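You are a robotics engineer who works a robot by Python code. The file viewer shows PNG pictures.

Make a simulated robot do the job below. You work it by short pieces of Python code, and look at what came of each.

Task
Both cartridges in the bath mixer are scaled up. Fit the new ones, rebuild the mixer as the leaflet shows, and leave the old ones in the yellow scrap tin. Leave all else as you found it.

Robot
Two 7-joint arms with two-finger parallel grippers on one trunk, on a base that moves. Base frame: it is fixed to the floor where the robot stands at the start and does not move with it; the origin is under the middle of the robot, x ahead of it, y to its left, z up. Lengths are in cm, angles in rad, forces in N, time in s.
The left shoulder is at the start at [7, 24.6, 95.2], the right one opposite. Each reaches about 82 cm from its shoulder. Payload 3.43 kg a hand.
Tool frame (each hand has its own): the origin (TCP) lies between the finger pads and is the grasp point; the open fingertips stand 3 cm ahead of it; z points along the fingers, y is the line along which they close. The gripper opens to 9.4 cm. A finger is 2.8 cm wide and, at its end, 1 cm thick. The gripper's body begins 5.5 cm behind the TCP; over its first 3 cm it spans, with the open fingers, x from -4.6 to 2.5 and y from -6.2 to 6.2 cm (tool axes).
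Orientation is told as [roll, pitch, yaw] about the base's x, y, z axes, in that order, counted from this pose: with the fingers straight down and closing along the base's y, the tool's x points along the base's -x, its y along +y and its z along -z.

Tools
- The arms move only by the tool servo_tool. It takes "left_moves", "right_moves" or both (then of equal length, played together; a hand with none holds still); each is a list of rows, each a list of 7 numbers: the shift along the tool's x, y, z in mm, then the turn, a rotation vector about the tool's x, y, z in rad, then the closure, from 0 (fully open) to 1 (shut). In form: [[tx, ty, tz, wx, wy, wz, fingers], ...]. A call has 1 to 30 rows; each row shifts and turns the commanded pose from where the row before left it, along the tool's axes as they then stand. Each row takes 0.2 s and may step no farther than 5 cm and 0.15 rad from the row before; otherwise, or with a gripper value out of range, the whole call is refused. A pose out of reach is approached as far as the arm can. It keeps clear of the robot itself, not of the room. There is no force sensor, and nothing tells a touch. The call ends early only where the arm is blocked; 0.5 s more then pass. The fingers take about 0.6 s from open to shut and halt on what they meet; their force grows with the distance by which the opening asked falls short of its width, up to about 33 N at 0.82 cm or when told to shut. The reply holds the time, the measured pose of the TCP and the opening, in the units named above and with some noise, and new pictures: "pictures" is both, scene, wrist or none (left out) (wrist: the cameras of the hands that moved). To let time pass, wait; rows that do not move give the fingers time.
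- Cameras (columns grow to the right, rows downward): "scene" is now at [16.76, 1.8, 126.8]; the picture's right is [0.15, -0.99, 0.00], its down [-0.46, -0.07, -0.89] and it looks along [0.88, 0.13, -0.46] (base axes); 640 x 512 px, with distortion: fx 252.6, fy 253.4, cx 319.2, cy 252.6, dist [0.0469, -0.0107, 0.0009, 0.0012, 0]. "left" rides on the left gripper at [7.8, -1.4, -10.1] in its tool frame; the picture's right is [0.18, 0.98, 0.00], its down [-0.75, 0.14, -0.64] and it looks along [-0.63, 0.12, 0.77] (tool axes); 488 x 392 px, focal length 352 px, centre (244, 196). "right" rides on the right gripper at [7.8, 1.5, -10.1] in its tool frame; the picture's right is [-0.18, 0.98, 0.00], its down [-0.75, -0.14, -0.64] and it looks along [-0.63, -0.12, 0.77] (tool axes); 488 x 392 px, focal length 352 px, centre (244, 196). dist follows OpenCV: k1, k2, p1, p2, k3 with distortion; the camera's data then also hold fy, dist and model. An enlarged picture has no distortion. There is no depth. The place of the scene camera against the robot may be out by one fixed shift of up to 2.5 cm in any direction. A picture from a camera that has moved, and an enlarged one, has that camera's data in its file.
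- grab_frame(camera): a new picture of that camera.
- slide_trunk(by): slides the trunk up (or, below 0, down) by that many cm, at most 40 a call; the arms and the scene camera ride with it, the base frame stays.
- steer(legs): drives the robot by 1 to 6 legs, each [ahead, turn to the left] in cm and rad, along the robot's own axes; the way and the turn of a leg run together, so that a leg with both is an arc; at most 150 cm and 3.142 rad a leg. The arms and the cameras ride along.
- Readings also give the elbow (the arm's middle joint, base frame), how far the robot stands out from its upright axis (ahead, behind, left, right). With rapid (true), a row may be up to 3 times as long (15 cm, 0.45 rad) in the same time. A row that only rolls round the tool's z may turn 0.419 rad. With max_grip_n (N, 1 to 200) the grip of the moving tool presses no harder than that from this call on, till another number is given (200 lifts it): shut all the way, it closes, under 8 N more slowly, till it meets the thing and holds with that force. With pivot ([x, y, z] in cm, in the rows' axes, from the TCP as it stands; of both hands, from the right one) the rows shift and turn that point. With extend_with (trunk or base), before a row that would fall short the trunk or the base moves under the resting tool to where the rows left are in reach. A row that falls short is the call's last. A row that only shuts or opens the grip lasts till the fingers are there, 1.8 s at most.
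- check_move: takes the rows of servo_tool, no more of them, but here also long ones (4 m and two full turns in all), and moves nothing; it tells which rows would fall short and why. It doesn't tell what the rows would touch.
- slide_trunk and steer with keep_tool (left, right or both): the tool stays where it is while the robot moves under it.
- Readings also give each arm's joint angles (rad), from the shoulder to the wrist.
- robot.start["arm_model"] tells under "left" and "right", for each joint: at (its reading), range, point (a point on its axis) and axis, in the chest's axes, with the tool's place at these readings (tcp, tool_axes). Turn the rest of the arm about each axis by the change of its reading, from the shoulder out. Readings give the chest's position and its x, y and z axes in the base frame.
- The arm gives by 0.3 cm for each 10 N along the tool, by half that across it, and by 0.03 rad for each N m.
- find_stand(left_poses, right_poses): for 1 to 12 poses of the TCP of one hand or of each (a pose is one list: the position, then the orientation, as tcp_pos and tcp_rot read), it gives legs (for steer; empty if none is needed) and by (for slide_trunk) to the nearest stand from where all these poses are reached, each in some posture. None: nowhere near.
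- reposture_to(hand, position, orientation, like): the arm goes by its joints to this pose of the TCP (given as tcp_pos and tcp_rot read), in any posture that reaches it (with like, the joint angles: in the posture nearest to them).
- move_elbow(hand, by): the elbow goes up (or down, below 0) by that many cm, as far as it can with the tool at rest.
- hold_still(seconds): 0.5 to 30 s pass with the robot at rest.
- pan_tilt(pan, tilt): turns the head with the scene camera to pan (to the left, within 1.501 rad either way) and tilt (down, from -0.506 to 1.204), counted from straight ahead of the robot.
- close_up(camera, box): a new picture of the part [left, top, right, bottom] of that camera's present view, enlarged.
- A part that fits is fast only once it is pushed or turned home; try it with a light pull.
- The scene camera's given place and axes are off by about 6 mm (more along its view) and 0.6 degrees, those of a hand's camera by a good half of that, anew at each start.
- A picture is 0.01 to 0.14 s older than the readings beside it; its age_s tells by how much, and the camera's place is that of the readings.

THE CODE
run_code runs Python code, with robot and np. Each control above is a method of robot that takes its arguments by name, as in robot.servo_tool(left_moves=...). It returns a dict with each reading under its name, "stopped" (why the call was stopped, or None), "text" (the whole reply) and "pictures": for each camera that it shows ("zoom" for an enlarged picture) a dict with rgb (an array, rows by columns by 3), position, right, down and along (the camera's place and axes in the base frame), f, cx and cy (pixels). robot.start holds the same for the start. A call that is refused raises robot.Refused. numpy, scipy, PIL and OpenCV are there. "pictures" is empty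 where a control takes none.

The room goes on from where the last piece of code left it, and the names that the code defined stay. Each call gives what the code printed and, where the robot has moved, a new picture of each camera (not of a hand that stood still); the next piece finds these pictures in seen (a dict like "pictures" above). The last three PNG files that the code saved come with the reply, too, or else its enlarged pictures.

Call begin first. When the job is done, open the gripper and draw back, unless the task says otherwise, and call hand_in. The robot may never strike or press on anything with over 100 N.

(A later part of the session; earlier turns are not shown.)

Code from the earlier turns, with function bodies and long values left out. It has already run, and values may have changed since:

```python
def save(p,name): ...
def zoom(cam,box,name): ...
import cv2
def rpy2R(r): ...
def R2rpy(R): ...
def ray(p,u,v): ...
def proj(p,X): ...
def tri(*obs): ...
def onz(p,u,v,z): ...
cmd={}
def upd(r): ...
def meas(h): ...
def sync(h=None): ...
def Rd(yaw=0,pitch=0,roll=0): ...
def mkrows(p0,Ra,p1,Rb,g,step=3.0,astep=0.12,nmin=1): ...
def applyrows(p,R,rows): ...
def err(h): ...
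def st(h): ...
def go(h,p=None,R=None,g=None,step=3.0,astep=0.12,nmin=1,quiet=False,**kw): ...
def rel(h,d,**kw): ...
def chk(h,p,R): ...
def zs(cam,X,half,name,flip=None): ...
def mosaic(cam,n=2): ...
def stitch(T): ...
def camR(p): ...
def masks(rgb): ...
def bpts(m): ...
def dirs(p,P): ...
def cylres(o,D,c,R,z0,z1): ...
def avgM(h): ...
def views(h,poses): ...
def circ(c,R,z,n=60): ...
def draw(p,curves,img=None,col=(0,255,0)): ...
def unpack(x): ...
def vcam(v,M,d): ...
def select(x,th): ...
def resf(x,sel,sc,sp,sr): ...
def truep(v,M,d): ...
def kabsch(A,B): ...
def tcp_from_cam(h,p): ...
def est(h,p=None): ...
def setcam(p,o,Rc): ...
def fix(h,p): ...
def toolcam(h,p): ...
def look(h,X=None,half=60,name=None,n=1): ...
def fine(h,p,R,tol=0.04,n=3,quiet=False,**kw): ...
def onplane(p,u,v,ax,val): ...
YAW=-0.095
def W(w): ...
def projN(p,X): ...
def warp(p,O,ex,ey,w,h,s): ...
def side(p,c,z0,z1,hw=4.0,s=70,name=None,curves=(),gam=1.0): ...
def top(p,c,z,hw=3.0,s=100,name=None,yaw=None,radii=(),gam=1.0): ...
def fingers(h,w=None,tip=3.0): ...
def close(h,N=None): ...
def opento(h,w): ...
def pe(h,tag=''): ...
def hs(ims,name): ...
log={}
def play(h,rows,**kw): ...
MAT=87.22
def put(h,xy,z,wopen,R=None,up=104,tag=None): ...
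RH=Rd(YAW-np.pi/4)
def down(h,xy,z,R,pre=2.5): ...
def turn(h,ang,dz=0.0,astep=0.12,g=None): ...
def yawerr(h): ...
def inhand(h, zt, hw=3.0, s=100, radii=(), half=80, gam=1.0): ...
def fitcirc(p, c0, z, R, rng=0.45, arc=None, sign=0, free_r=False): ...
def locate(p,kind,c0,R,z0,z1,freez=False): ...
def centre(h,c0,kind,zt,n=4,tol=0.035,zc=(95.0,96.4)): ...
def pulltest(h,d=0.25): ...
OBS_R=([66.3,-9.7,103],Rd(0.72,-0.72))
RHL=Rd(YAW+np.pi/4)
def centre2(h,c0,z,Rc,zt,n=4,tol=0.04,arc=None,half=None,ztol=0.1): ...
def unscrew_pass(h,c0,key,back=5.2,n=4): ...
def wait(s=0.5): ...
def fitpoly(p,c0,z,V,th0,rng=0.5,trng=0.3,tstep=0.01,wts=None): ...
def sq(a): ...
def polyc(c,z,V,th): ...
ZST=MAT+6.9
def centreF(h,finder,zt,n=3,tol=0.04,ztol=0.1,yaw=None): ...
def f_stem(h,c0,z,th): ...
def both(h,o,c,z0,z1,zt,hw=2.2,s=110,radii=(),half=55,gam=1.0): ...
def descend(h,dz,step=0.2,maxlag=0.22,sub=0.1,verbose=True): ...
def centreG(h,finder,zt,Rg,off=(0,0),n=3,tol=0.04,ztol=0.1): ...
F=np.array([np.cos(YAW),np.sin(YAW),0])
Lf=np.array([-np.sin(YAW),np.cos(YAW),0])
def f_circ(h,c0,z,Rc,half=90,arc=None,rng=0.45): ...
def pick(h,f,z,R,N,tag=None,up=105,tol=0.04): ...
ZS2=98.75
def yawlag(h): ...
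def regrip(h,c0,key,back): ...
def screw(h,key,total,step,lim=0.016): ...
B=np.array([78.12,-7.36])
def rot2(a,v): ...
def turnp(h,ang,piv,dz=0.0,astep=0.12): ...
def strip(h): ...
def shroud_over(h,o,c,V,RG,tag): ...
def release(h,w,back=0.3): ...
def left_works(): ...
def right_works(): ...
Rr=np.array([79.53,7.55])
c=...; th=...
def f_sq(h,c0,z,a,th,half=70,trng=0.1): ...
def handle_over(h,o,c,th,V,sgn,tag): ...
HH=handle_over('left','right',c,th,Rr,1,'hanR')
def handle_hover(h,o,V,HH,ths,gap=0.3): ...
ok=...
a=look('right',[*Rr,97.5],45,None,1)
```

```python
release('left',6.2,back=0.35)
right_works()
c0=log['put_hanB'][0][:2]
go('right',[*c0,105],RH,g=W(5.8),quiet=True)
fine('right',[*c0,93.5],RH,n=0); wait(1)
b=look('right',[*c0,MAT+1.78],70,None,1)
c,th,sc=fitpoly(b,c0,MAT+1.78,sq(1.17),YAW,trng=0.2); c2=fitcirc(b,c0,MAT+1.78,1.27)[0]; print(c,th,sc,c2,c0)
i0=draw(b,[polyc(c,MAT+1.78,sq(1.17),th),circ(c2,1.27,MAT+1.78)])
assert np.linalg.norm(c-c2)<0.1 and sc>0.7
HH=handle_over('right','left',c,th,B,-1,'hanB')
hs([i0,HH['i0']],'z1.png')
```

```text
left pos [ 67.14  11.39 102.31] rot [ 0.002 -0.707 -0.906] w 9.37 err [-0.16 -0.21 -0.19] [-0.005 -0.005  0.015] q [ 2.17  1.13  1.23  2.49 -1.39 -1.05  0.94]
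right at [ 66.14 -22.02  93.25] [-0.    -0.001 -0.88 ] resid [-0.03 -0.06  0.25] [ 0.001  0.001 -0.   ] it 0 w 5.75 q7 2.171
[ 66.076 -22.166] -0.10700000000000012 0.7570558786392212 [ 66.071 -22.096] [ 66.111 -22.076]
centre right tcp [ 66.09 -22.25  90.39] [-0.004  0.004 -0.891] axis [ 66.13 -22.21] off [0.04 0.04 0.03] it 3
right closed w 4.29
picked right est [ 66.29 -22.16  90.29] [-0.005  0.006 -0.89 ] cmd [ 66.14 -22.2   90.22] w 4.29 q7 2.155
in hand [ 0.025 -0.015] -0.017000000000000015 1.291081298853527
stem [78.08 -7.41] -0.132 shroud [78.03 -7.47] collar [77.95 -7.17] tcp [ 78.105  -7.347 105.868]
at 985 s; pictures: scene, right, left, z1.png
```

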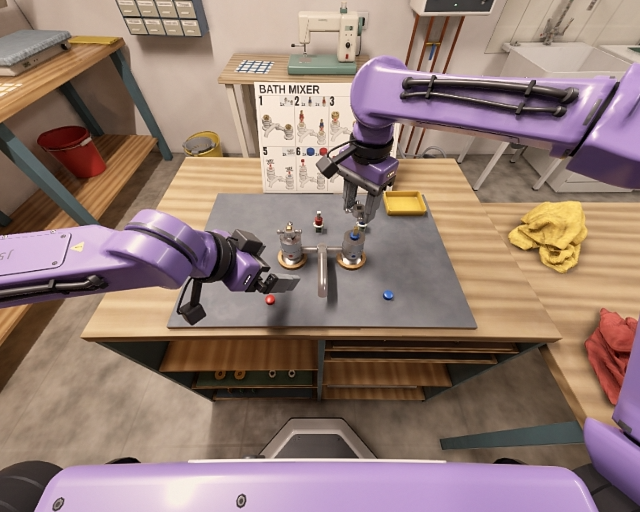

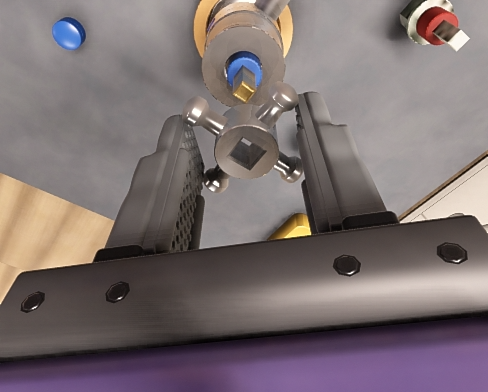

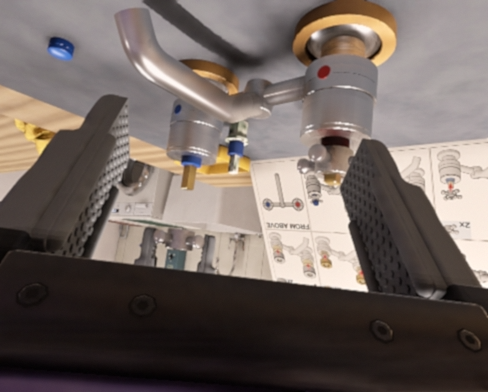

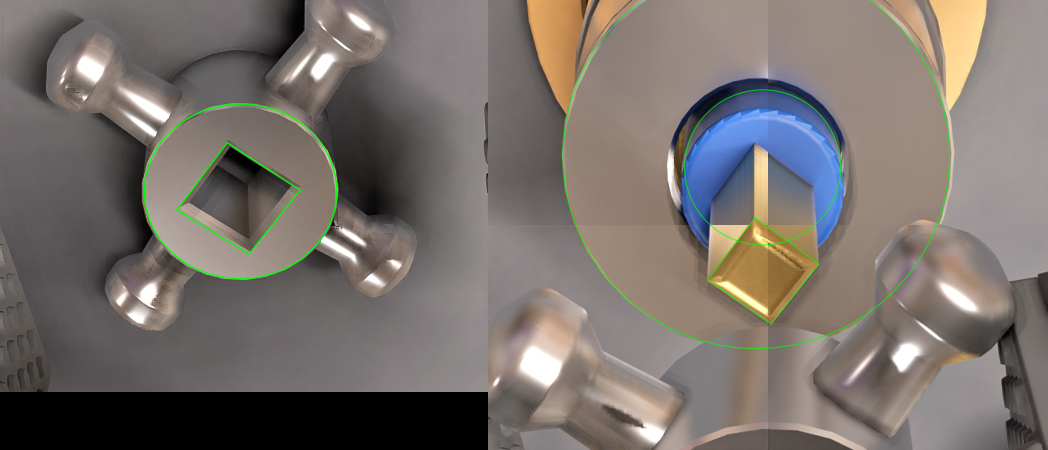

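```python
HH['dzt']=1.35; HH['ch']=np.array([0.05,-0.015])
handle_hover('right','left',B,HH,-0.12,gap=0.35)
```

```text
centre right tcp [ 78.06  -7.29 102.31] [-0.    -0.003 -0.889] axis [78.05 -7.37] off [0.   0.01 0.02] it 1
side: right of picture = [-0.81 -0.58] cam [ 58.3  20.3 104.7]
at 988 s; pictures: scene, right, z1.png
```

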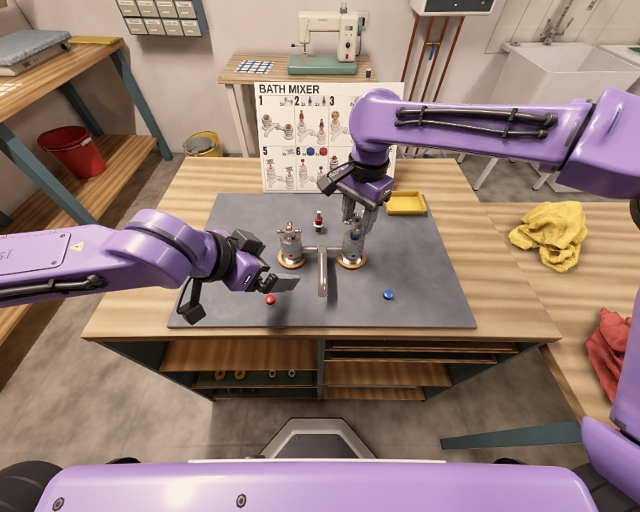

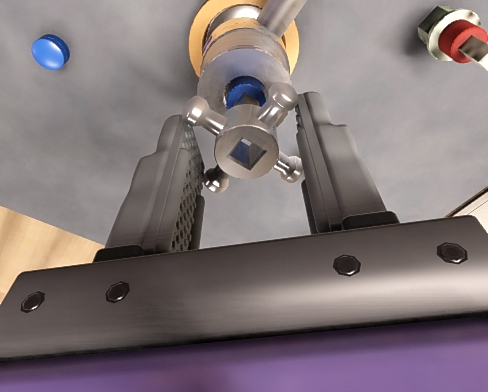

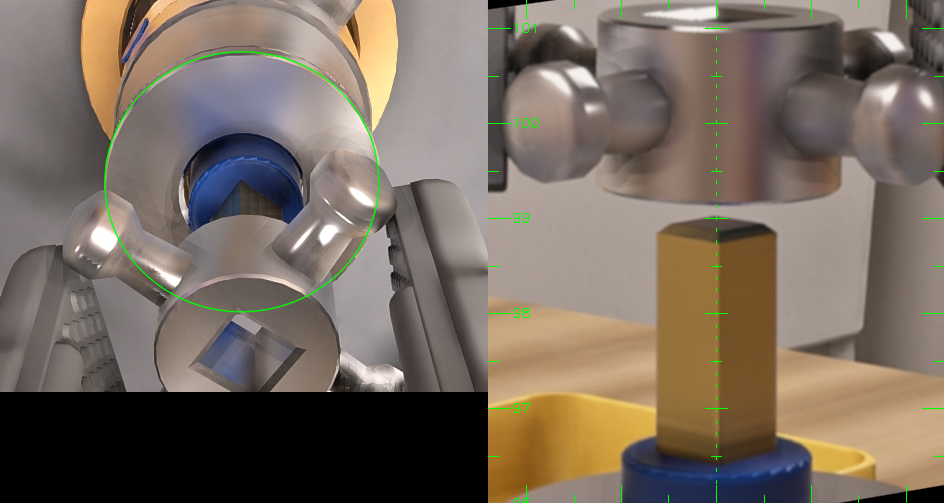

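```python
rel('right',[0.03,0.02,0],nmin=2,quiet=True)
ok=descend('right',0.9,step=0.15,maxlag=0.35)
if ok: ok=descend('right',2.2,step=0.2,maxlag=0.3)
t,_=pe('right')
a=look('left',[*B,97.5],45,None,1)
i0=side(a,B,94.5,100.5,hw=3.2,s=65)
if t[2]<99.8:
    release('right',6.2,back=0.3)
    c0=log['put_capB'][0][:2]
    go('right',[*c0,105],Rd(YAW),g=W(3.8),quiet=True)
    fine('right',[*c0,93.3],Rd(YAW),n=0); wait(1)
    b=look('right',[*c0,MAT+1],50,None,1)
    c=locate(b,'blue',c0,1.03,MAT,MAT+1.17); print(c,c0)
    hs([i0,draw(b,[circ(c,1.03,MAT),circ(c,1.03,MAT+1.17)])],'z1.png')
else: hs([i0],'z1.png')
```

```text
descend ok 102.22(0.07) 102.03(0.03) 102.00(0.15) 101.79(0.08) 101.65(0.09) 101.48(0.08)
descend ok 101.36(0.07) 101.10(0.02) 100.80(-0.08) 100.76(0.08) 100.57(0.08) 100.28(-0.01) 100.20(0.12) 99.85(-0.03) 99.69(0.01) 99.60(0.12) 99.55(0.27)
 right est [78.2  -7.43 99.55] [-0.002 -0.004 -0.89 ] cmd [78.31 -7.4  99.09] w 4.29 q7 2.168
side: right of picture = [-0.81 -0.58] cam [ 58.3  20.3 104.7]
right at [ 66.72 -14.22  93.21] [-0.009  0.002 -0.099] resid [-0.04  0.22  0.09] [ 0.008 -0.003  0.004] it 0 w 3.76 q7 1.62
[ 66.551 -14.005] [ 66.687 -14.003]
at 1010 s; pictures: scene, right, z1.png
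```

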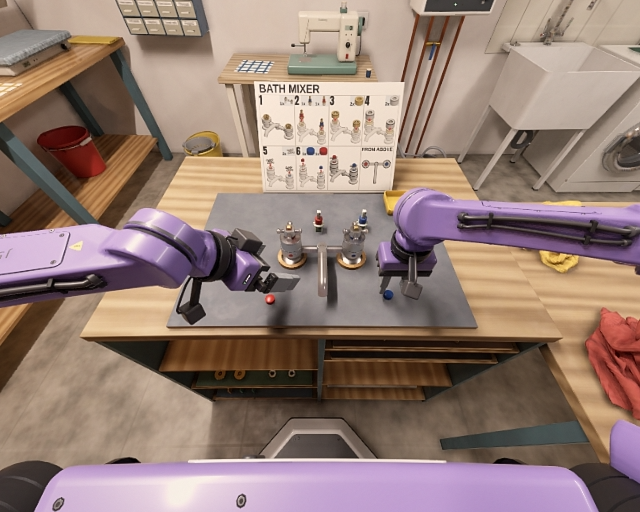

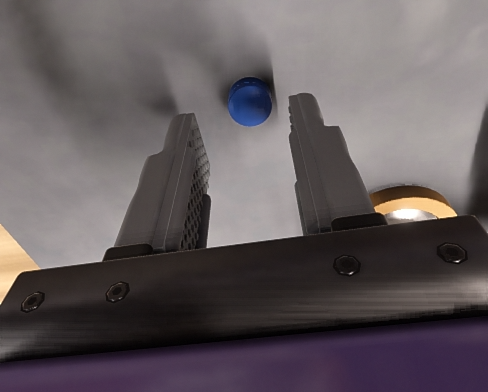

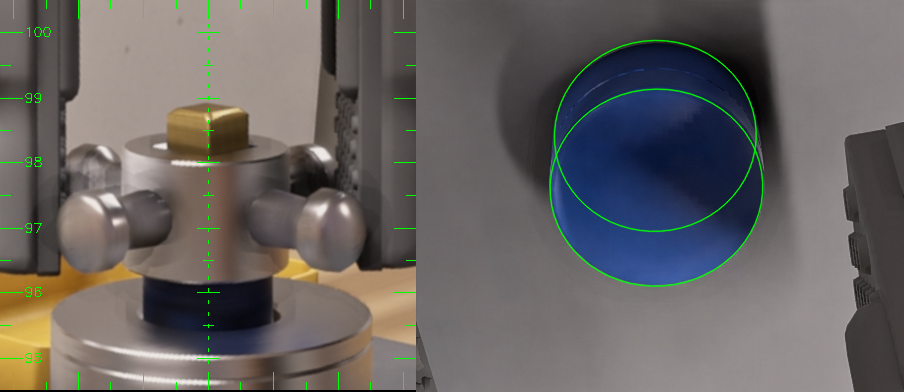

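```python
def f_col(h,c0,kind,R,z0,z1,half=70):
    def f():
        p=look(h,[*f.c,(z0+z1)/2],half,None,1); t,Rm=p['tcp']
        c=locate(p,kind,f.c,R,z0,z1); f.c=c
        return c,t,Rm,draw(p,[circ(c,R,z0),circ(c,R,z1)])
    f.c=np.array(c0[:2],float)
    return f
def cap_over(h,o,c,kind,V,RG,tag):
    pick(h,f_col(h,c,kind,1.03,MAT,MAT+1.17),MAT+3.2,Rd(YAW),20,tag,up=106)
    dzb=log['pick_'+tag][0][2]-MAT
    go(h,[*V,106],RG,quiet=True); fine(h,[*V,105],RG,n=0,quiet=True)
    _,q=inhand(h,dzb-0.6,half=60); ch=locate(q,kind,(0,0),1.03,-dzb,-dzb+1.17); print('in hand',ch,dzb)
    i0=cv2.resize(draw(q,[circ(ch,1.03,-dzb),circ(ch,1.03,-dzb+1.17)]),(400,321),interpolation=cv2.INTER_AREA)
    p=look(h,[*V,97.5],70,None,2); t,R=p['tcp']
    cs,ths,sc=fitpoly(p,V,ZS2,sq(0.89),-0.11,trng=0.04); cr=fitcirc(p,V,95.65,2.44,arc=(0,1.7))[0]; chub=fitcirc(p,V,98.2,1.27)[0]
    print('stem',cs,ths,'shroud',cr,'hub',chub,'tcp',t)
    i1=cv2.resize(draw(p,[polyc(cs,ZS2,sq(.89),ths),circ(cr,2.44,95.65),circ(chub,1.27,98.2)]),(400,321),interpolation=cv2.INTER_AREA)
    off=-rot2(R2rpy(RG)[2],ch); z=98.85+0.35+dzb
    rel(h,[*(cs+off-t[:2]),0],quiet=True); t,_=est(h); rel(h,[0,0,z-t[2]],step=0.6,quiet=True)
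    f=f_circ(h,V,98.2,1.27,half=60,arc=(0,1.2),rng=0.3)
    centreG(h,f,z,RG,off=off+0.7*(cs-chub))
    a=look(o,[*V,99],32,None,1)
    hs([i0,i1],'z1.png'); hs([centreG.img,side(a,V,97,101.3,hw=2.0,s=110)],'z2.png')
cap_over('right','left',c,'blue',B,RH,'capB')
```

```text
centre right tcp [ 66.5  -13.97  90.37] [ 0.002 -0.    -0.098] axis [ 66.52 -13.97] off [0.01 0.01 0.05] it 3
right closed w 2.04
picked right est [ 66.54 -13.98  90.33] [ 0.002  0.001 -0.096] cmd [ 66.57 -14.01  90.1 ] w 2.04 q7 1.609
in hand [0.113 0.022] 3.109154488464384
stem [78.01 -7.3 ] -0.133 shroud [77.99 -7.39] hub [78.03 -7.32] tcp [ 78.119  -7.339 105.073]
centre right tcp [ 77.98  -7.36 102.31] [-0.001 -0.    -0.88 ] axis [78.16 -7.42] off [ 0.07  0.03 -0.  ] it 3
side: right of picture = [-0.81 -0.58] cam [ 58.4  20.3 104.7]
at 1025 s; pictures: scene, right, z1.png, z2.png
```

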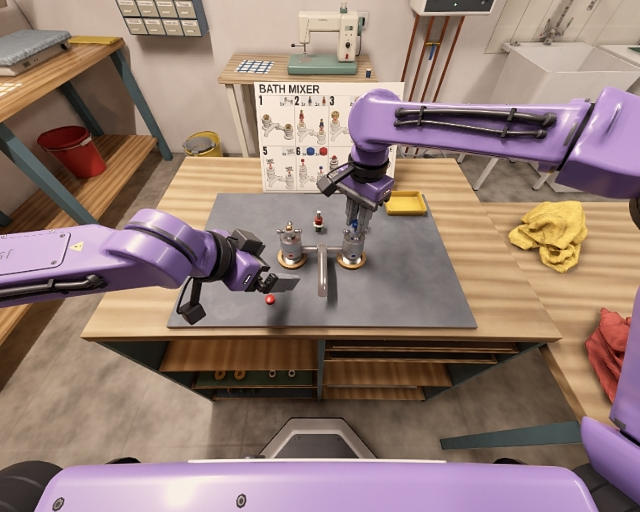

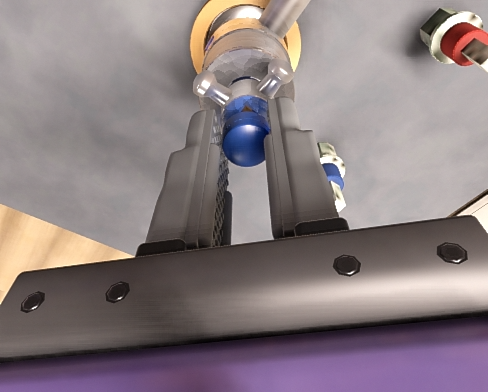

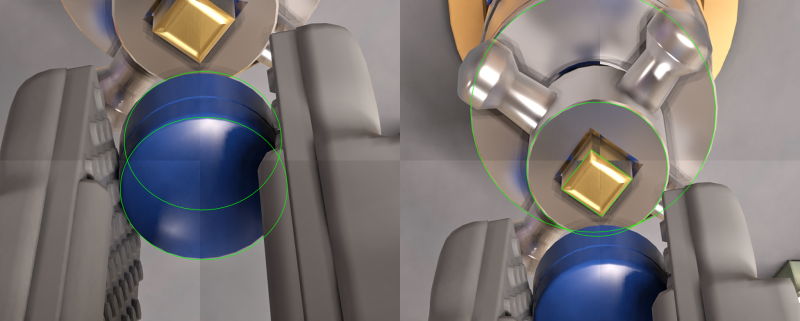

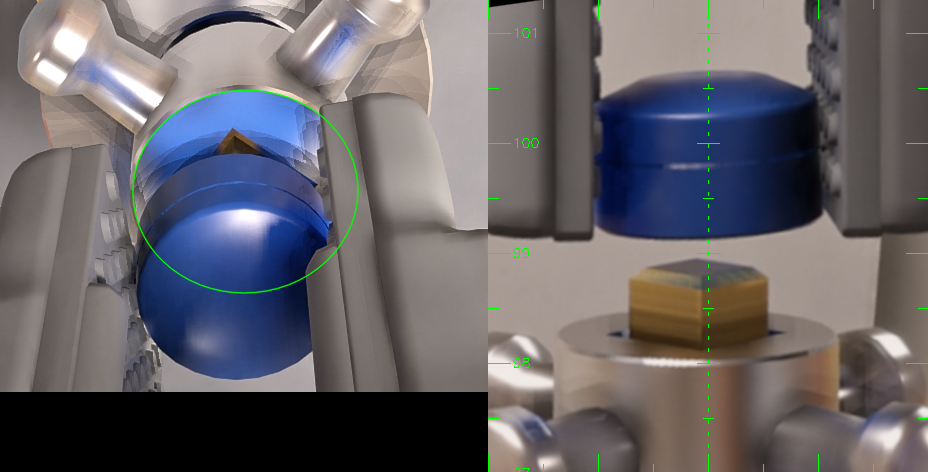

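```python
rel('right',[0.07,0.045,-0.2],nmin=3,quiet=True)
a=look('left',[*B,99],32,None,1); i0=side(a,B,97,101.3,hw=2.0,s=100)
ok=descend('right',1.2,step=0.12,maxlag=0.33); pe('right')
a=look('left',[*B,99],32,None,1); i1=side(a,B,97,101.3,hw=2.0,s=100)
hs([i0,i1],'z1.png')
```

```text
side: right of picture = [-0.82 -0.58] cam [ 58.4  20.3 104.7]
descend: held up 101.96(0.05) 101.90(0.12) 101.74(0.08) 101.67(0.13) 101.58(0.16) 101.44(0.14) 101.39(0.21) 101.35(0.29) 101.34(0.40)
 right est [ 78.25  -7.31 101.34] [ 0.001 -0.001 -0.88 ] cmd [ 78.31  -7.34 100.77] w 2.04 q7 2.157
side: right of picture = [-0.81 -0.58] cam [ 58.4  20.3 104.7]
at 1031 s; pictures: scene, right, z1.png
```

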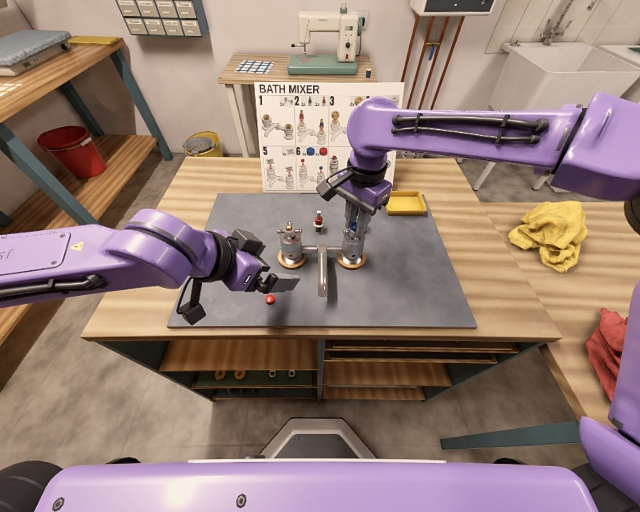

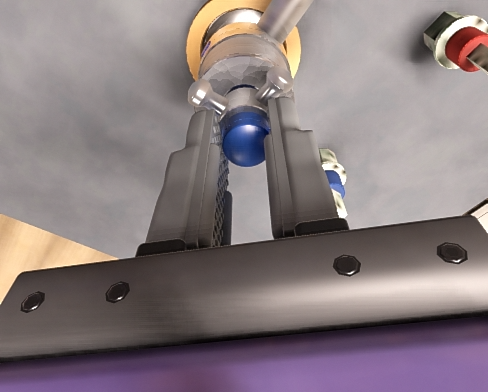

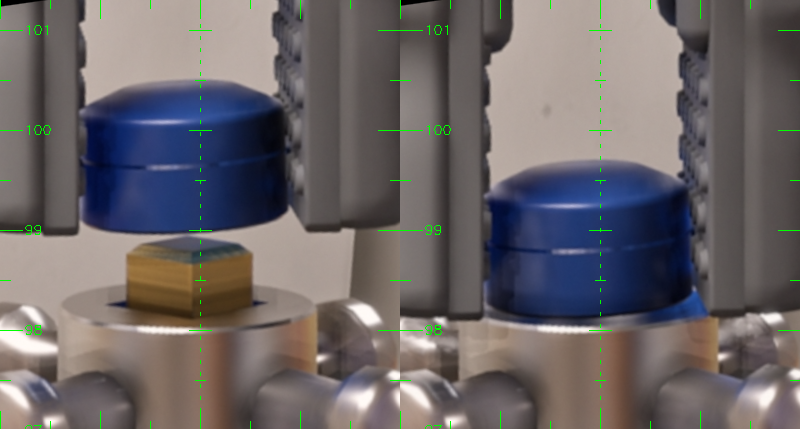

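```python
release('right',3.8,back=0.3)
a=look('left',[*B,96],75,None,2); i0=side(a,B,91,101,hw=3.5,s=60)
left_works()
c0=log['put_capR'][0][:2]
go('left',[*c0,105],Rd(YAW),g=W(3.8),quiet=True)
fine('left',[*c0,93.3],Rd(YAW),n=0); wait(1)
b=look('left',[*c0,MAT+1],50,None,1)
c=locate(b,'red',c0,1.03,MAT,MAT+1.17); print(c,c0)
hs([i0,draw(b,[circ(c,1.03,MAT),circ(c,1.03,MAT+1.17)])],'z1.png')
```

```text
side: right of picture = [-0.81 -0.58] cam [ 58.4  20.3 104.7]
right pos [ 66.19  -9.78 103.26] rot [-0.013 -0.725  0.728] w 9.41 err [-0.11 -0.08  0.26] [-0.004 -0.01  -0.001] q [ 1.99  1.26  1.42  2.48 -1.32 -1.13  0.8 ]
left at [67.98 12.8  93.22] [ 0.003  0.005 -0.1  ] resid [-0.04  0.1   0.08] [-0.004 -0.005  0.005] it 0 w 3.76 q7 1.639
[67.827 12.981] [67.946 12.905]
at 1048 s; pictures: scene, right, left, z1.png
```

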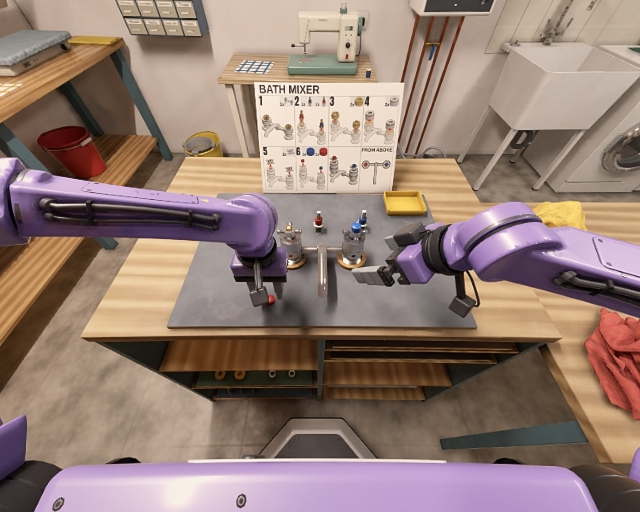

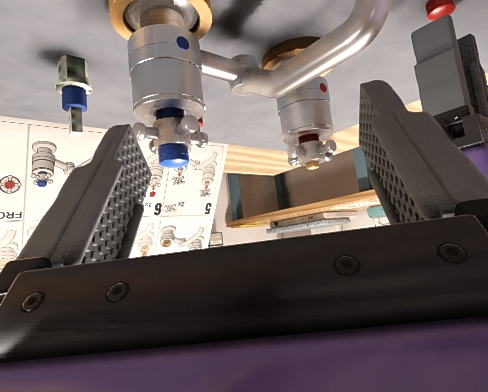

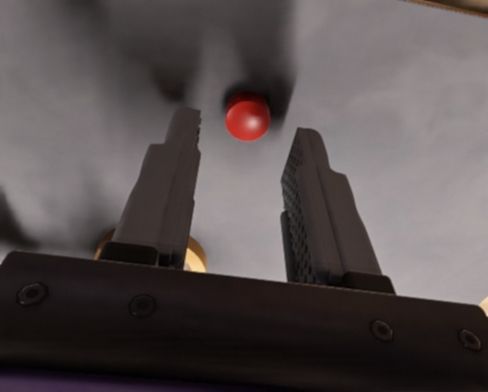

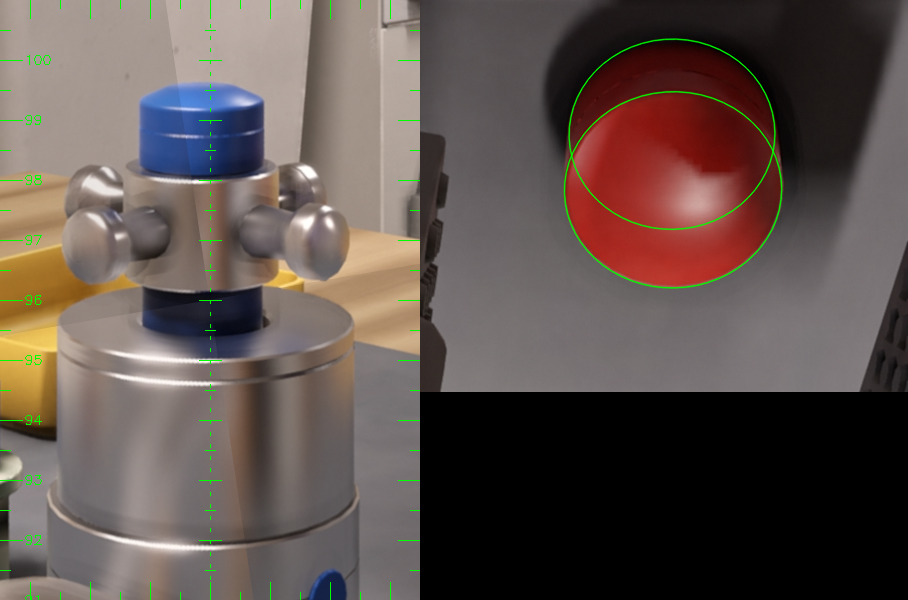

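```python
cap_over('left','right',c,'red',Rr,RHL,'capR')
```

```text
centre left tcp [67.82 12.98 90.29] [-0.006 -0.003 -0.09 ] axis [67.79 13.03] off [-0.04  0.05  0.13] it 3
left closed w 2.06
picked left est [67.88 13.02 90.42] [-0.006  0.005 -0.099] cmd [68.09 13.19 90.69] w 2.06 q7 1.637
in hand [0.025 0.074] 3.19907543895917
stem [79.54   7.655] -0.113 shroud [79.53  7.63] hub [79.59  7.7 ] tcp [ 79.688   7.633 105.041]
centre left tcp [ 79.69   7.51 102.36] [-0.004 -0.004  0.693] axis [79.71  7.58] off [ 0.02 -0.04  0.04] it 2
side: right of picture = [ 0.72 -0.69] cam [ 55.8 -17.1 105.9]
at 1062 s; pictures: scene, left, z1.png, z2.png
```

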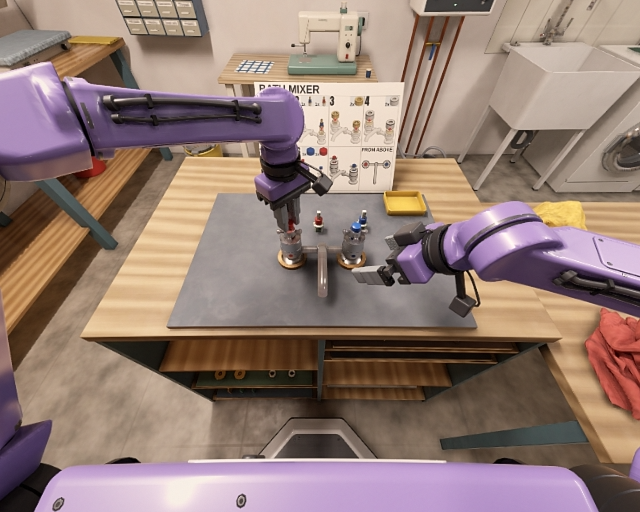

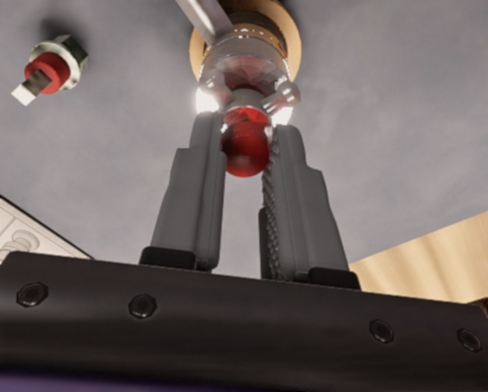

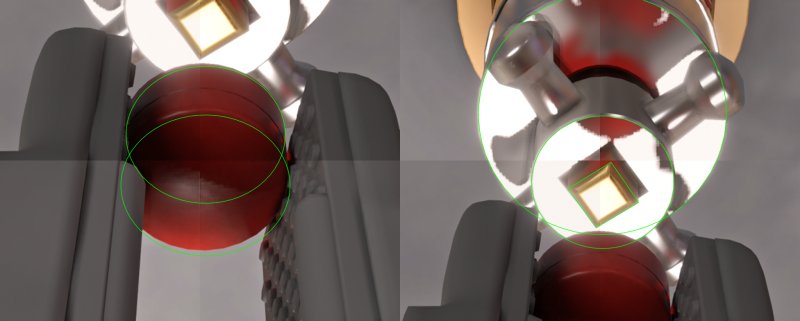

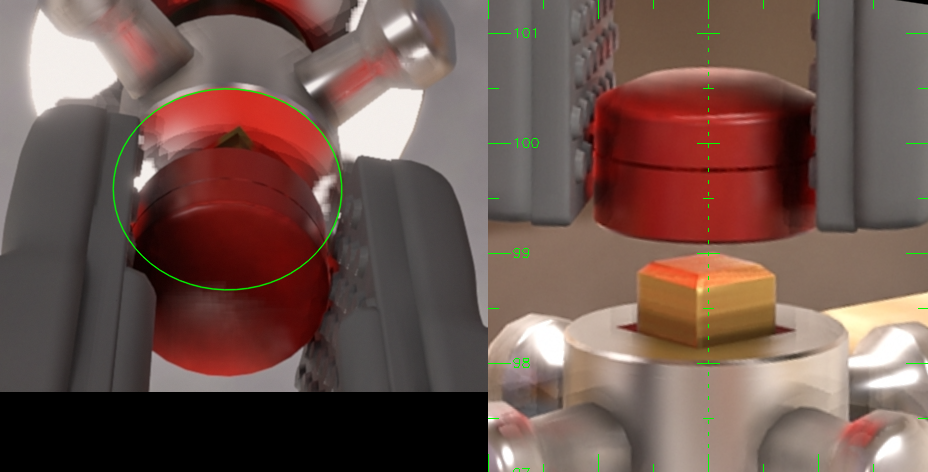

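```python
ok=descend('left',1.4,step=0.12,maxlag=0.33); pe('left')
a=look('right',[*Rr,99],32,None,1); i1=side(a,Rr,97,101.3,hw=2.0,s=100)
hs([i1],'z1.png')
```

```text
descend: held up 102.36(0.12) 102.15(0.02) 101.95(-0.06) 101.90(0.01) 101.89(0.12) 101.78(0.12) 101.49(-0.05) 101.45(0.02) 101.34(0.03) 101.33(0.14) 101.32(0.24) 101.31(0.36)
 left est [ 79.53   7.55 101.31] [-0.007 -0.003  0.692] cmd [ 79.72   7.55 101.25] w 2.06 q7 2.094
side: right of picture = [ 0.72 -0.7 ] cam [ 55.7 -17.  105.8]
at 1069 s; pictures: scene, left, z1.png
```

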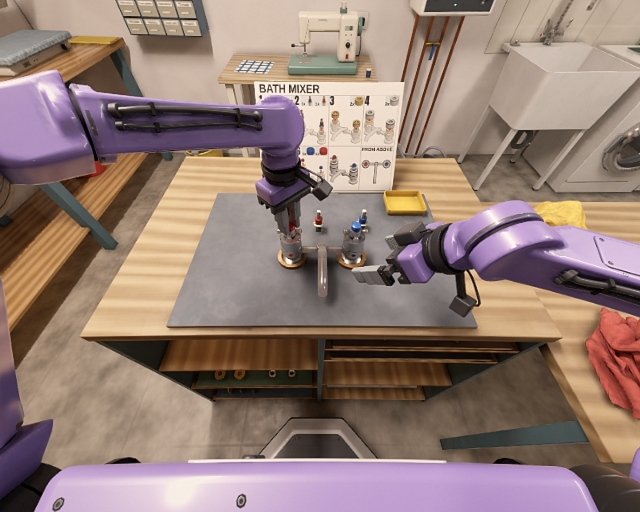

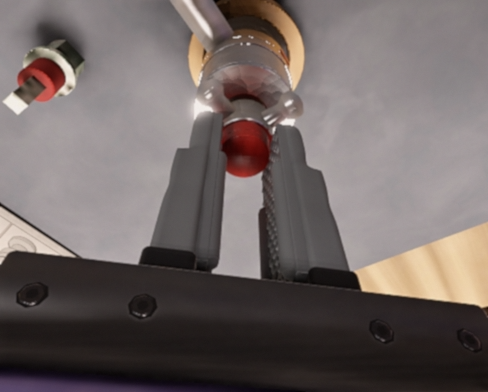

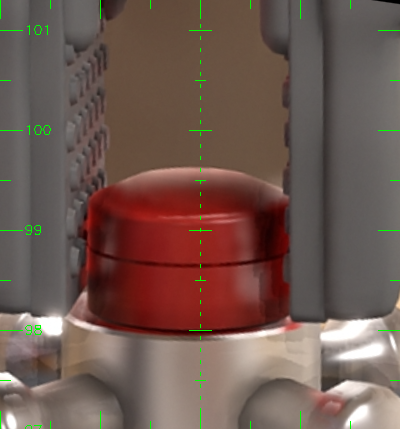

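```python
release('left',3.8,back=0.3)
go('left',[70,26,112],Rd(YAW),g=0,quiet=True)
a=look('right',[*Rr,96],75,None,2); i0=side(a,Rr,91,101,hw=3.5,s=55)
go('right',[69,-14,108],OBS_R[1],quiet=True); go('right',[76,-18,108],Rd(YAW,-0.25),quiet=True)
print(chk('right',[90,-25,105],Rd(YAW,-0.25))); go('right',[90,-25,105],Rd(YAW,-0.25)); wait(1)
b=look('right',None)
i1=top(b,(95.5,-25.5),MAT+0.2,hw=8,s=35)
hs([i0,i1],'z1.png')
```

```text
side: right of picture = [ 0.72 -0.7 ] cam [ 55.8 -17.  105.8]
every row is in reach
right pos [ 89.81 -24.73 105.13] rot [-0.006 -0.254 -0.092] w 9.41 err [-0.19  0.27  0.13] [-0.006 -0.003  0.002] q [ 1.97  0.6   1.3   1.15 -0.85 -1.74  1.05]
at 1082 s; pictures: scene, right, left, z1.png
```

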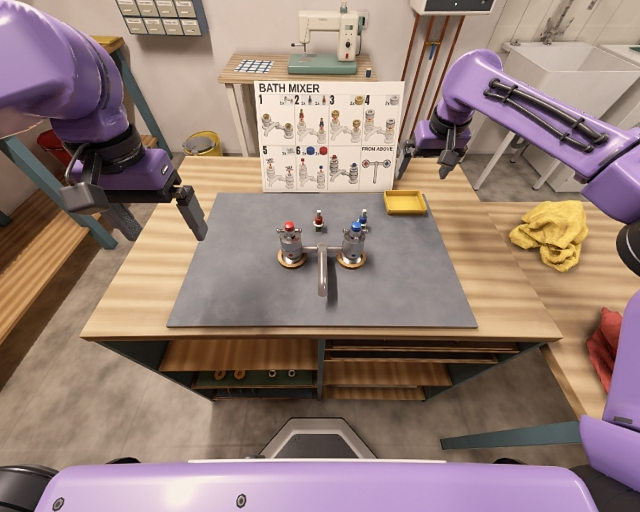

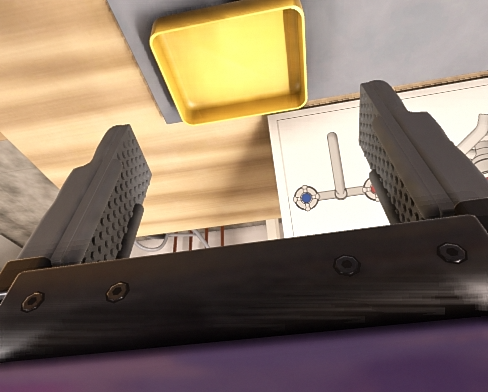

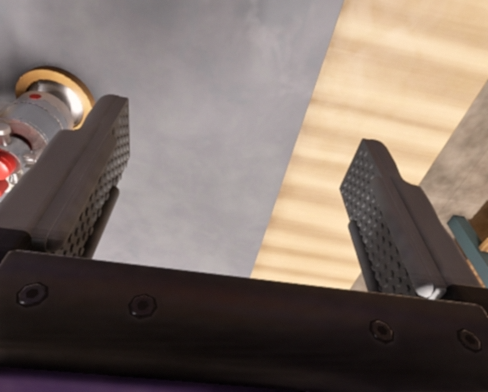

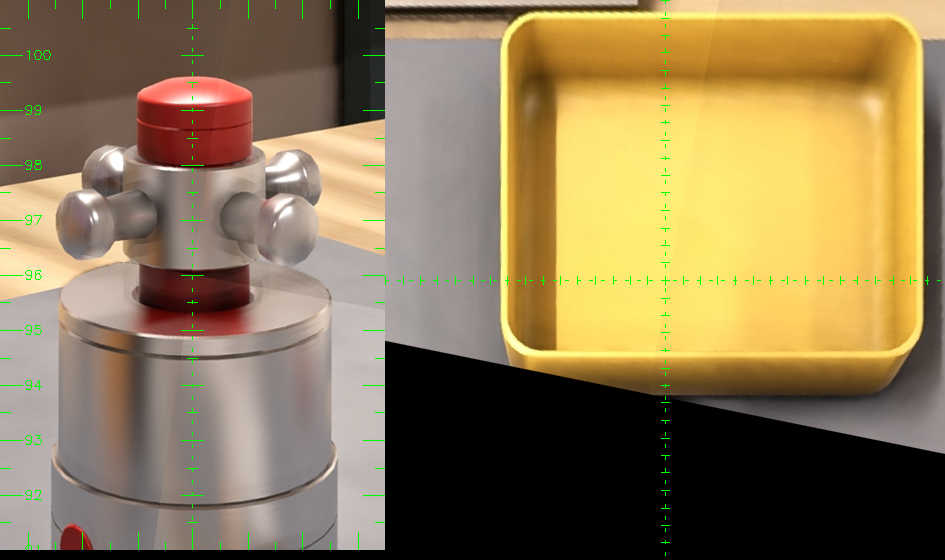

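```python
TIN=np.array([95.5,-25.5])+1.3*F[:2]-1.1*Lf[:2]; print(TIN)
PI=-0.28
def dirv(y): return np.array([np.cos(y),np.sin(y)])
spotB=TIN-2.4*Lf[:2]-0.6*F[:2]; spotR=TIN+2.4*Lf[:2]-0.6*F[:2]
for s in (spotB,spotR):
    for z in (100,93.6): print(chk('right',[*(s-0.66*dirv(-0.15)),z],Rd(-0.15,PI)))
c0=log['put_oldB'][0][:2]; RG=Rd(0.5,PI); off=-0.66*dirv(0.5)
go('right',[*(c0+off),106],RG,g=W(4.0),quiet=True)
fine('right',[*(c0+off),99],RG,n=0); wait(1.5)
f=f_col('right',c0,'blue',1.0,89.97,91.8); c,t,R,img=f(); print(c,c0)
hs([img],'z1.png')
```

```text
[ 96.69  -26.718]
every row is in reach
every row is in reach
every row is in reach
every row is in reach
right at [ 87.53 -12.37  98.97] [-0.004 -0.281  0.501] resid [0.07 0.08 0.03] [ 0.002  0.003 -0.   ] it 0 w 4.0 q7 0.668
[ 88.173 -12.046] [ 88.174 -11.977]
at 1086 s; pictures: scene, right, z1.png
```

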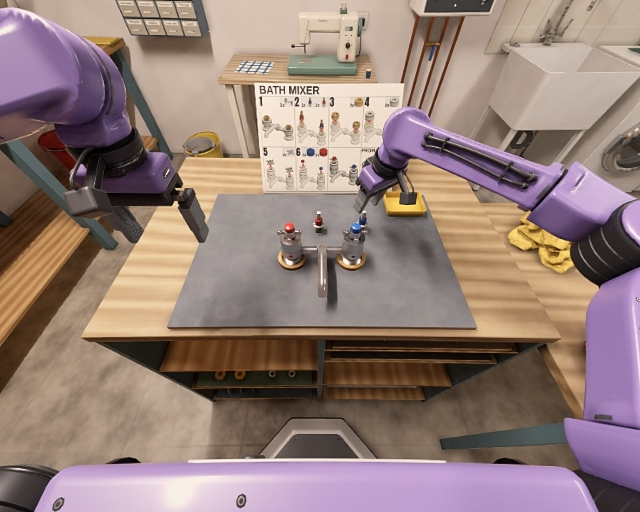

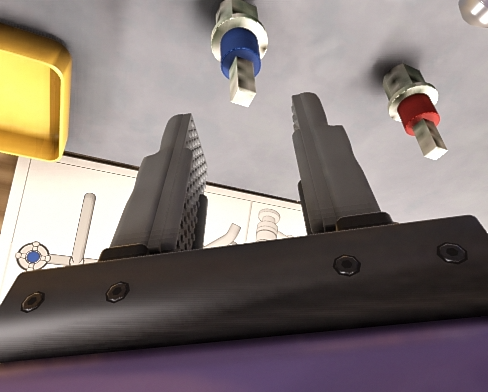

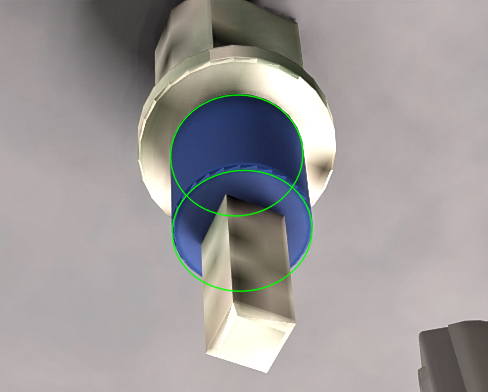

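```python
go('right',[*c,101],Rd(YAW),g=W(3.0),quiet=True)
fine('right',[*c,98.5],Rd(YAW),n=0,quiet=True)
f=f_sq('right',c,ZST,0.89,-0.10); c,t,R,img=f(); print(c,f.th)
pick('right',f,95.1,Rd(f.th),20,'oldB2',up=100,tol=0.06)
MID=np.array([81,-24.0])
go('right',[*MID,100],Rd(YAW),quiet=True)
p=put('right',MID,log['pick_oldB2'][0][2]-0.03,3.0,tag='oldB2',up=100)
c0=log['put_oldB2'][0][:2]; RG=Rd(YAW,PI); off=-0.55*dirv(YAW)
go('right',[*(c0+off),100],RG,quiet=True); fine('right',[*(c0+off),98.6],RG,n=0,quiet=True)
f=f_sq('right',c0,ZST,0.89,YAW); c,t,R,img2=f(); print(c,f.th)
hs([img,img2],'z1.png')
```

```text
[ 87.958 -12.021] -0.097
centre right tcp [ 88.02 -12.1   95.09] [ 0.007  0.003 -0.096] axis [ 88.08 -12.01] off [0.06 0.1  0.01] it 3
right closed w 0.79
picked right est [ 88.09 -12.05  95.09] [ 0.005 -0.001 -0.096] cmd [ 88.32 -12.08  94.83] w 0.79 q7 1.206
put right est [ 80.94 -24.01  95.08] [-0.002  0.    -0.096] cmd [ 81.14 -24.02  94.86] w 0.79 q7 1.208
[ 80.928 -23.99 ] -0.10099999999999999
at 1106 s; pictures: scene, right, z1.png
```

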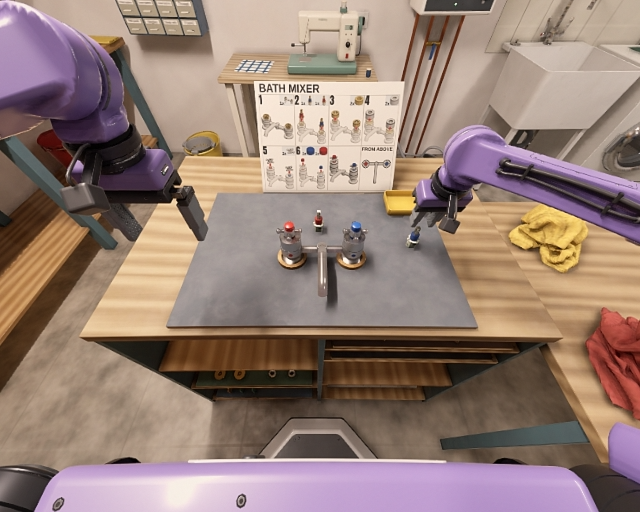

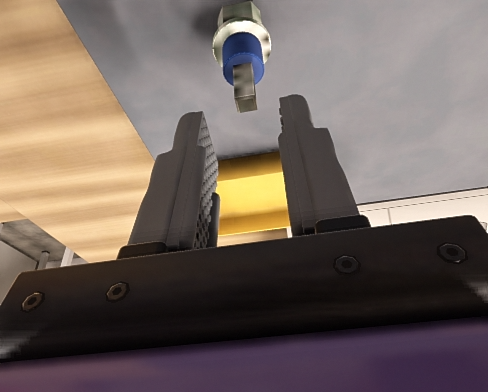

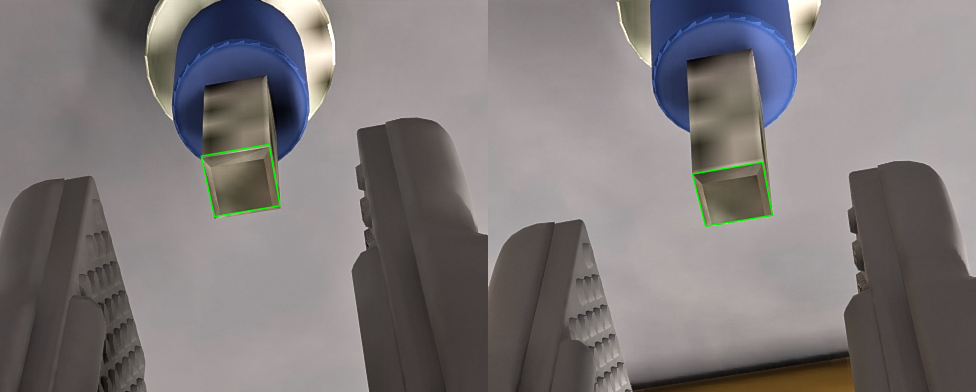

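```python
def to_tin(f,spot,yaw):
    RG=Rd(yaw,PI); off=-0.55*dirv(yaw)
    c,t,R,_=f(); go('right',cmd['right'][0]+np.r_[c+off-t[:2],0],RG@R.T@cmd['right'][1],quiet=True)
    t,_=est('right'); rel('right',[0,0,95.25-t[2]],step=0.7,quiet=True)
    centreG('right',f,95.25,RG,off,tol=0.06,n=2)
    close('right',20); t,_=pe('right','picked'); z0=t[2]
    rel('right',[0,0,1],step=0.3,quiet=True); rel('right',[0,0,5],quiet=True)
    RG=Rd(-0.12,PI); off=-0.55*dirv(-0.12)
    return z0,RG,off
z0,RG,off=to_tin(f,spotB,YAW)
go('right',[*(spotB+off),101],RG,quiet=True)
fine('right',[*(spotB+off),z0+0.9],RG,n=1,step=1)
ok=descend('right',1.1,step=0.1,maxlag=0.2); t,_=pe('right'); print('floor above mat',t[2]-z0)
b=look('right',[*spotB,90],110,'z1.png',1)
```

```text
centre right tcp [ 80.28 -23.92  95.31] [-0.004 -0.278 -0.088] axis [ 80.78 -24.  ] off [-0.05 -0.03 -0.06] it 0
right closed w 0.79
picked right est [ 80.38 -23.94  95.24] [-0.003 -0.278 -0.089] cmd [ 80.74 -23.97  95.15] w 0.79 q7 1.264
right at [ 95.24 -29.12  96.14] [ 0.008 -0.28  -0.129] resid [0.08 0.13 0.  ] [-0.007  0.001  0.007] it 1 w 0.79 q7 0.799
descend: held up 96.13(0.10) 95.91(-0.03) 95.92(0.08) 95.72(-0.01) 95.71(0.08) 95.65(0.11) 95.65(0.21)
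 right est [ 95.12 -29.01  95.65] [ 0.006 -0.282 -0.129] cmd [ 95.48 -29.06  95.23] w 0.79 q7 0.798
floor above mat 0.40997483580733274
at 1120 s; pictures: scene, right, z1.png
```

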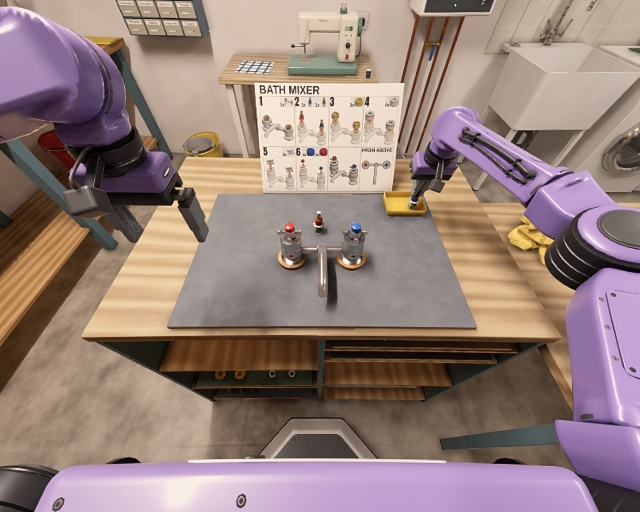

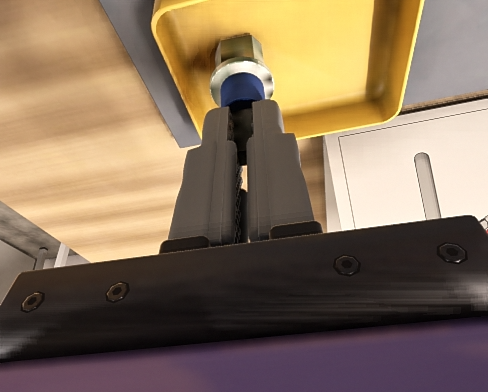

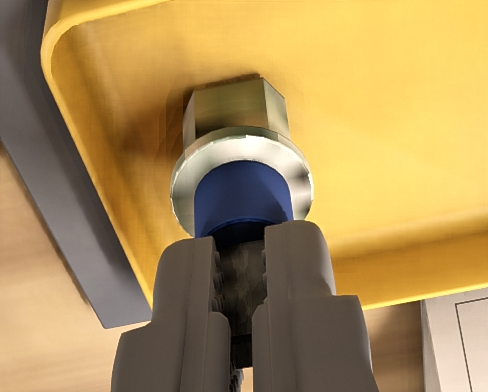

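```python
rel('right',[0,0,0.15],step=0.08,quiet=True)
play('right',[[0,0,0,0,0,0,W(1.4)]]*2); opento('right',3.0)
rel('right',[-0.3,0,3],step=1,quiet=True); rel('right',[-3,0,8],quiet=True)
c0=log['put_oldR'][0][:2]; RG=Rd(-0.1,PI); off=-0.55*dirv(-0.1)
print(chk('right',[*(c0+off),107],RG))
go('right',[*(c0+off),107],RG,quiet=True); fine('right',[*(c0+off),98.8],RG,n=0,quiet=True); wait(1)
f=f_sq('right',c0,ZST,0.89,-0.1); c,t,R,img2=f(); print(c,f.th)
hs([img2],'z1.png')
```

```text
every row is in reach
[88.768 -0.02 ] -0.10500000000000001
at 1129 s; pictures: scene, right, z1.png
```

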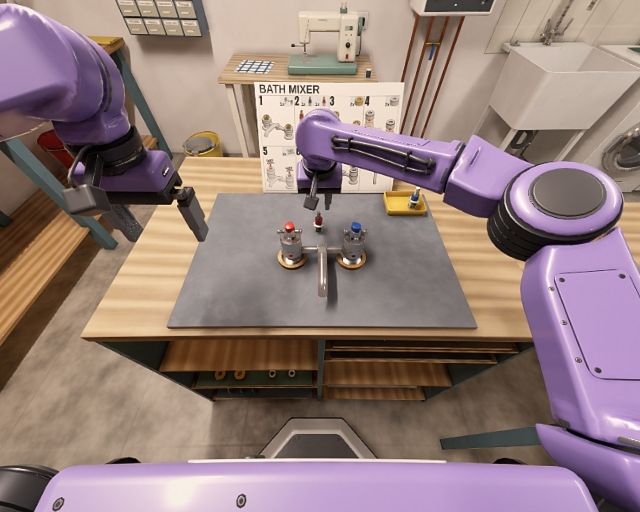

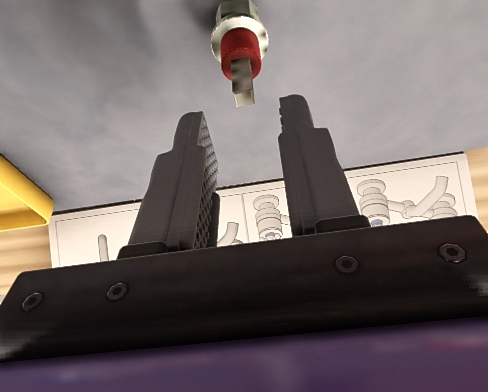

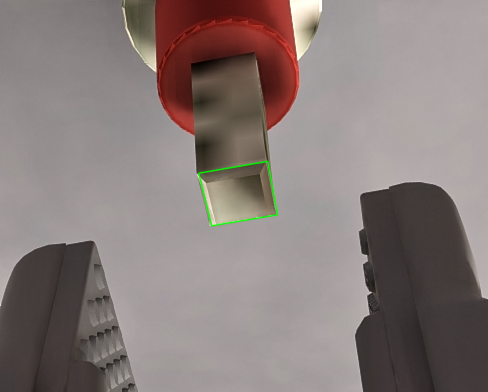

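```python
z0,RG,off=to_tin(f,spotR,-0.105)
rel('right',[0,0,3],quiet=True)
go('right',[90,-20,104],RG,quiet=True)
go('right',[*(spotR+off),101],RG,quiet=True)
fine('right',[*(spotR+off),z0+0.9],RG,n=1,step=1)
ok=descend('right',1.0,step=0.1,maxlag=0.2); t,_=pe('right'); print('floor above mat',t[2]-z0)
b=look('right',[*spotR,90],130,'z1.png',1)
```

```text
centre right tcp [88.23  0.01 95.18] [-0.001 -0.278 -0.103] axis [88.77 -0.04] off [-0.01  0.02  0.07] it 2
right closed w 0.81
picked right est [88.33  0.09 95.18] [-0.003 -0.28  -0.109] cmd [88.56 -0.03 95.07] w 0.81 q7 1.45
right at [ 95.78 -24.03  96.2 ] [-0.004 -0.283 -0.124] resid [-0.01 -0.18 -0.12] [0.004 0.003 0.005] it 1 w 0.81 q7 0.887
descend: held up 96.13(0.03) 95.94(-0.06) 95.96(0.06) 95.67(-0.13) 95.66(-0.04) 95.70(0.10) 95.55(0.05) 95.54(0.14) 95.54(0.24)
 right est [ 95.81 -24.04  95.54] [-0.005 -0.284 -0.124] cmd [ 96.05 -24.21  95.05] w 0.81 q7 0.881
floor above mat 0.3592162560502459
at 1147 s; pictures: scene, right, z1.png
```

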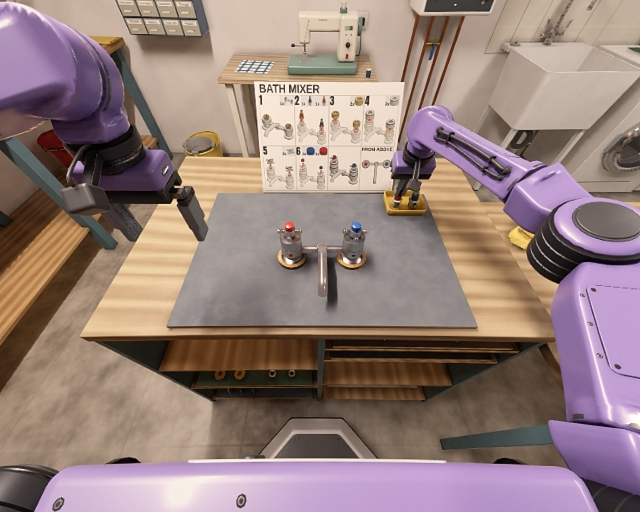

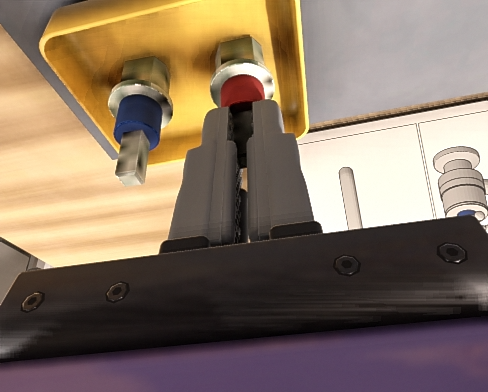

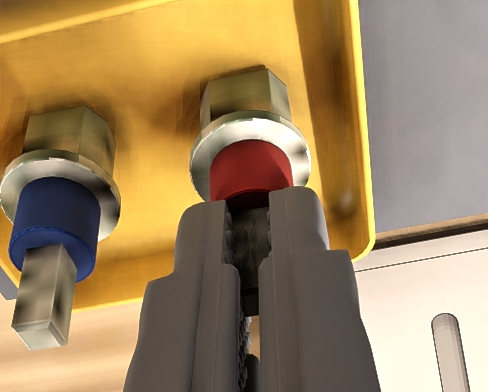

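```python
rel('right',[0,0,0.17],step=0.08,quiet=True)
play('right',[[0,0,0,0,0,0,W(1.4)]]*2); opento('right',2.8)
rel('right',[-0.3,0,3],step=1,quiet=True); rel('right',[-3,0,8],quiet=True)
go('right',[76,-2,116],Rd(YAW),g=0,quiet=True); wait(1)
b=look('right',None)
i1=top(b,(78.8,0.1),97.25,hw=12,s=30)[180:540]
go('right',[64,-28,118],Rd(YAW)); go('left',[66,30,118],Rd(YAW)); wait(3)
zoom('scene',[268,210,378,298],'z1.png'); zoom('scene',[376,175,436,223],'z2.png'); hs([i1],'z3.png')
```

```text
right pos [ 63.69 -27.87 117.87] rot [ 0.    -0.006 -0.094] w 9.4 err [-0.31  0.13 -0.13] [-0.001 -0.006  0.001] q [ 2.64  1.09  1.1   1.84 -0.02 -2.49  1.71]
left pos [ 65.43  29.95 117.59] rot [-0.005 -0.003 -0.085] w 9.38 err [-0.57 -0.05 -0.41] [-0.005 -0.003  0.01 ] q [ 2.78  1.1   1.02  1.98  0.03 -2.41  1.77]
at 1162 s; pictures: scene, right, left, z1.png, z2.png, z3.png
```

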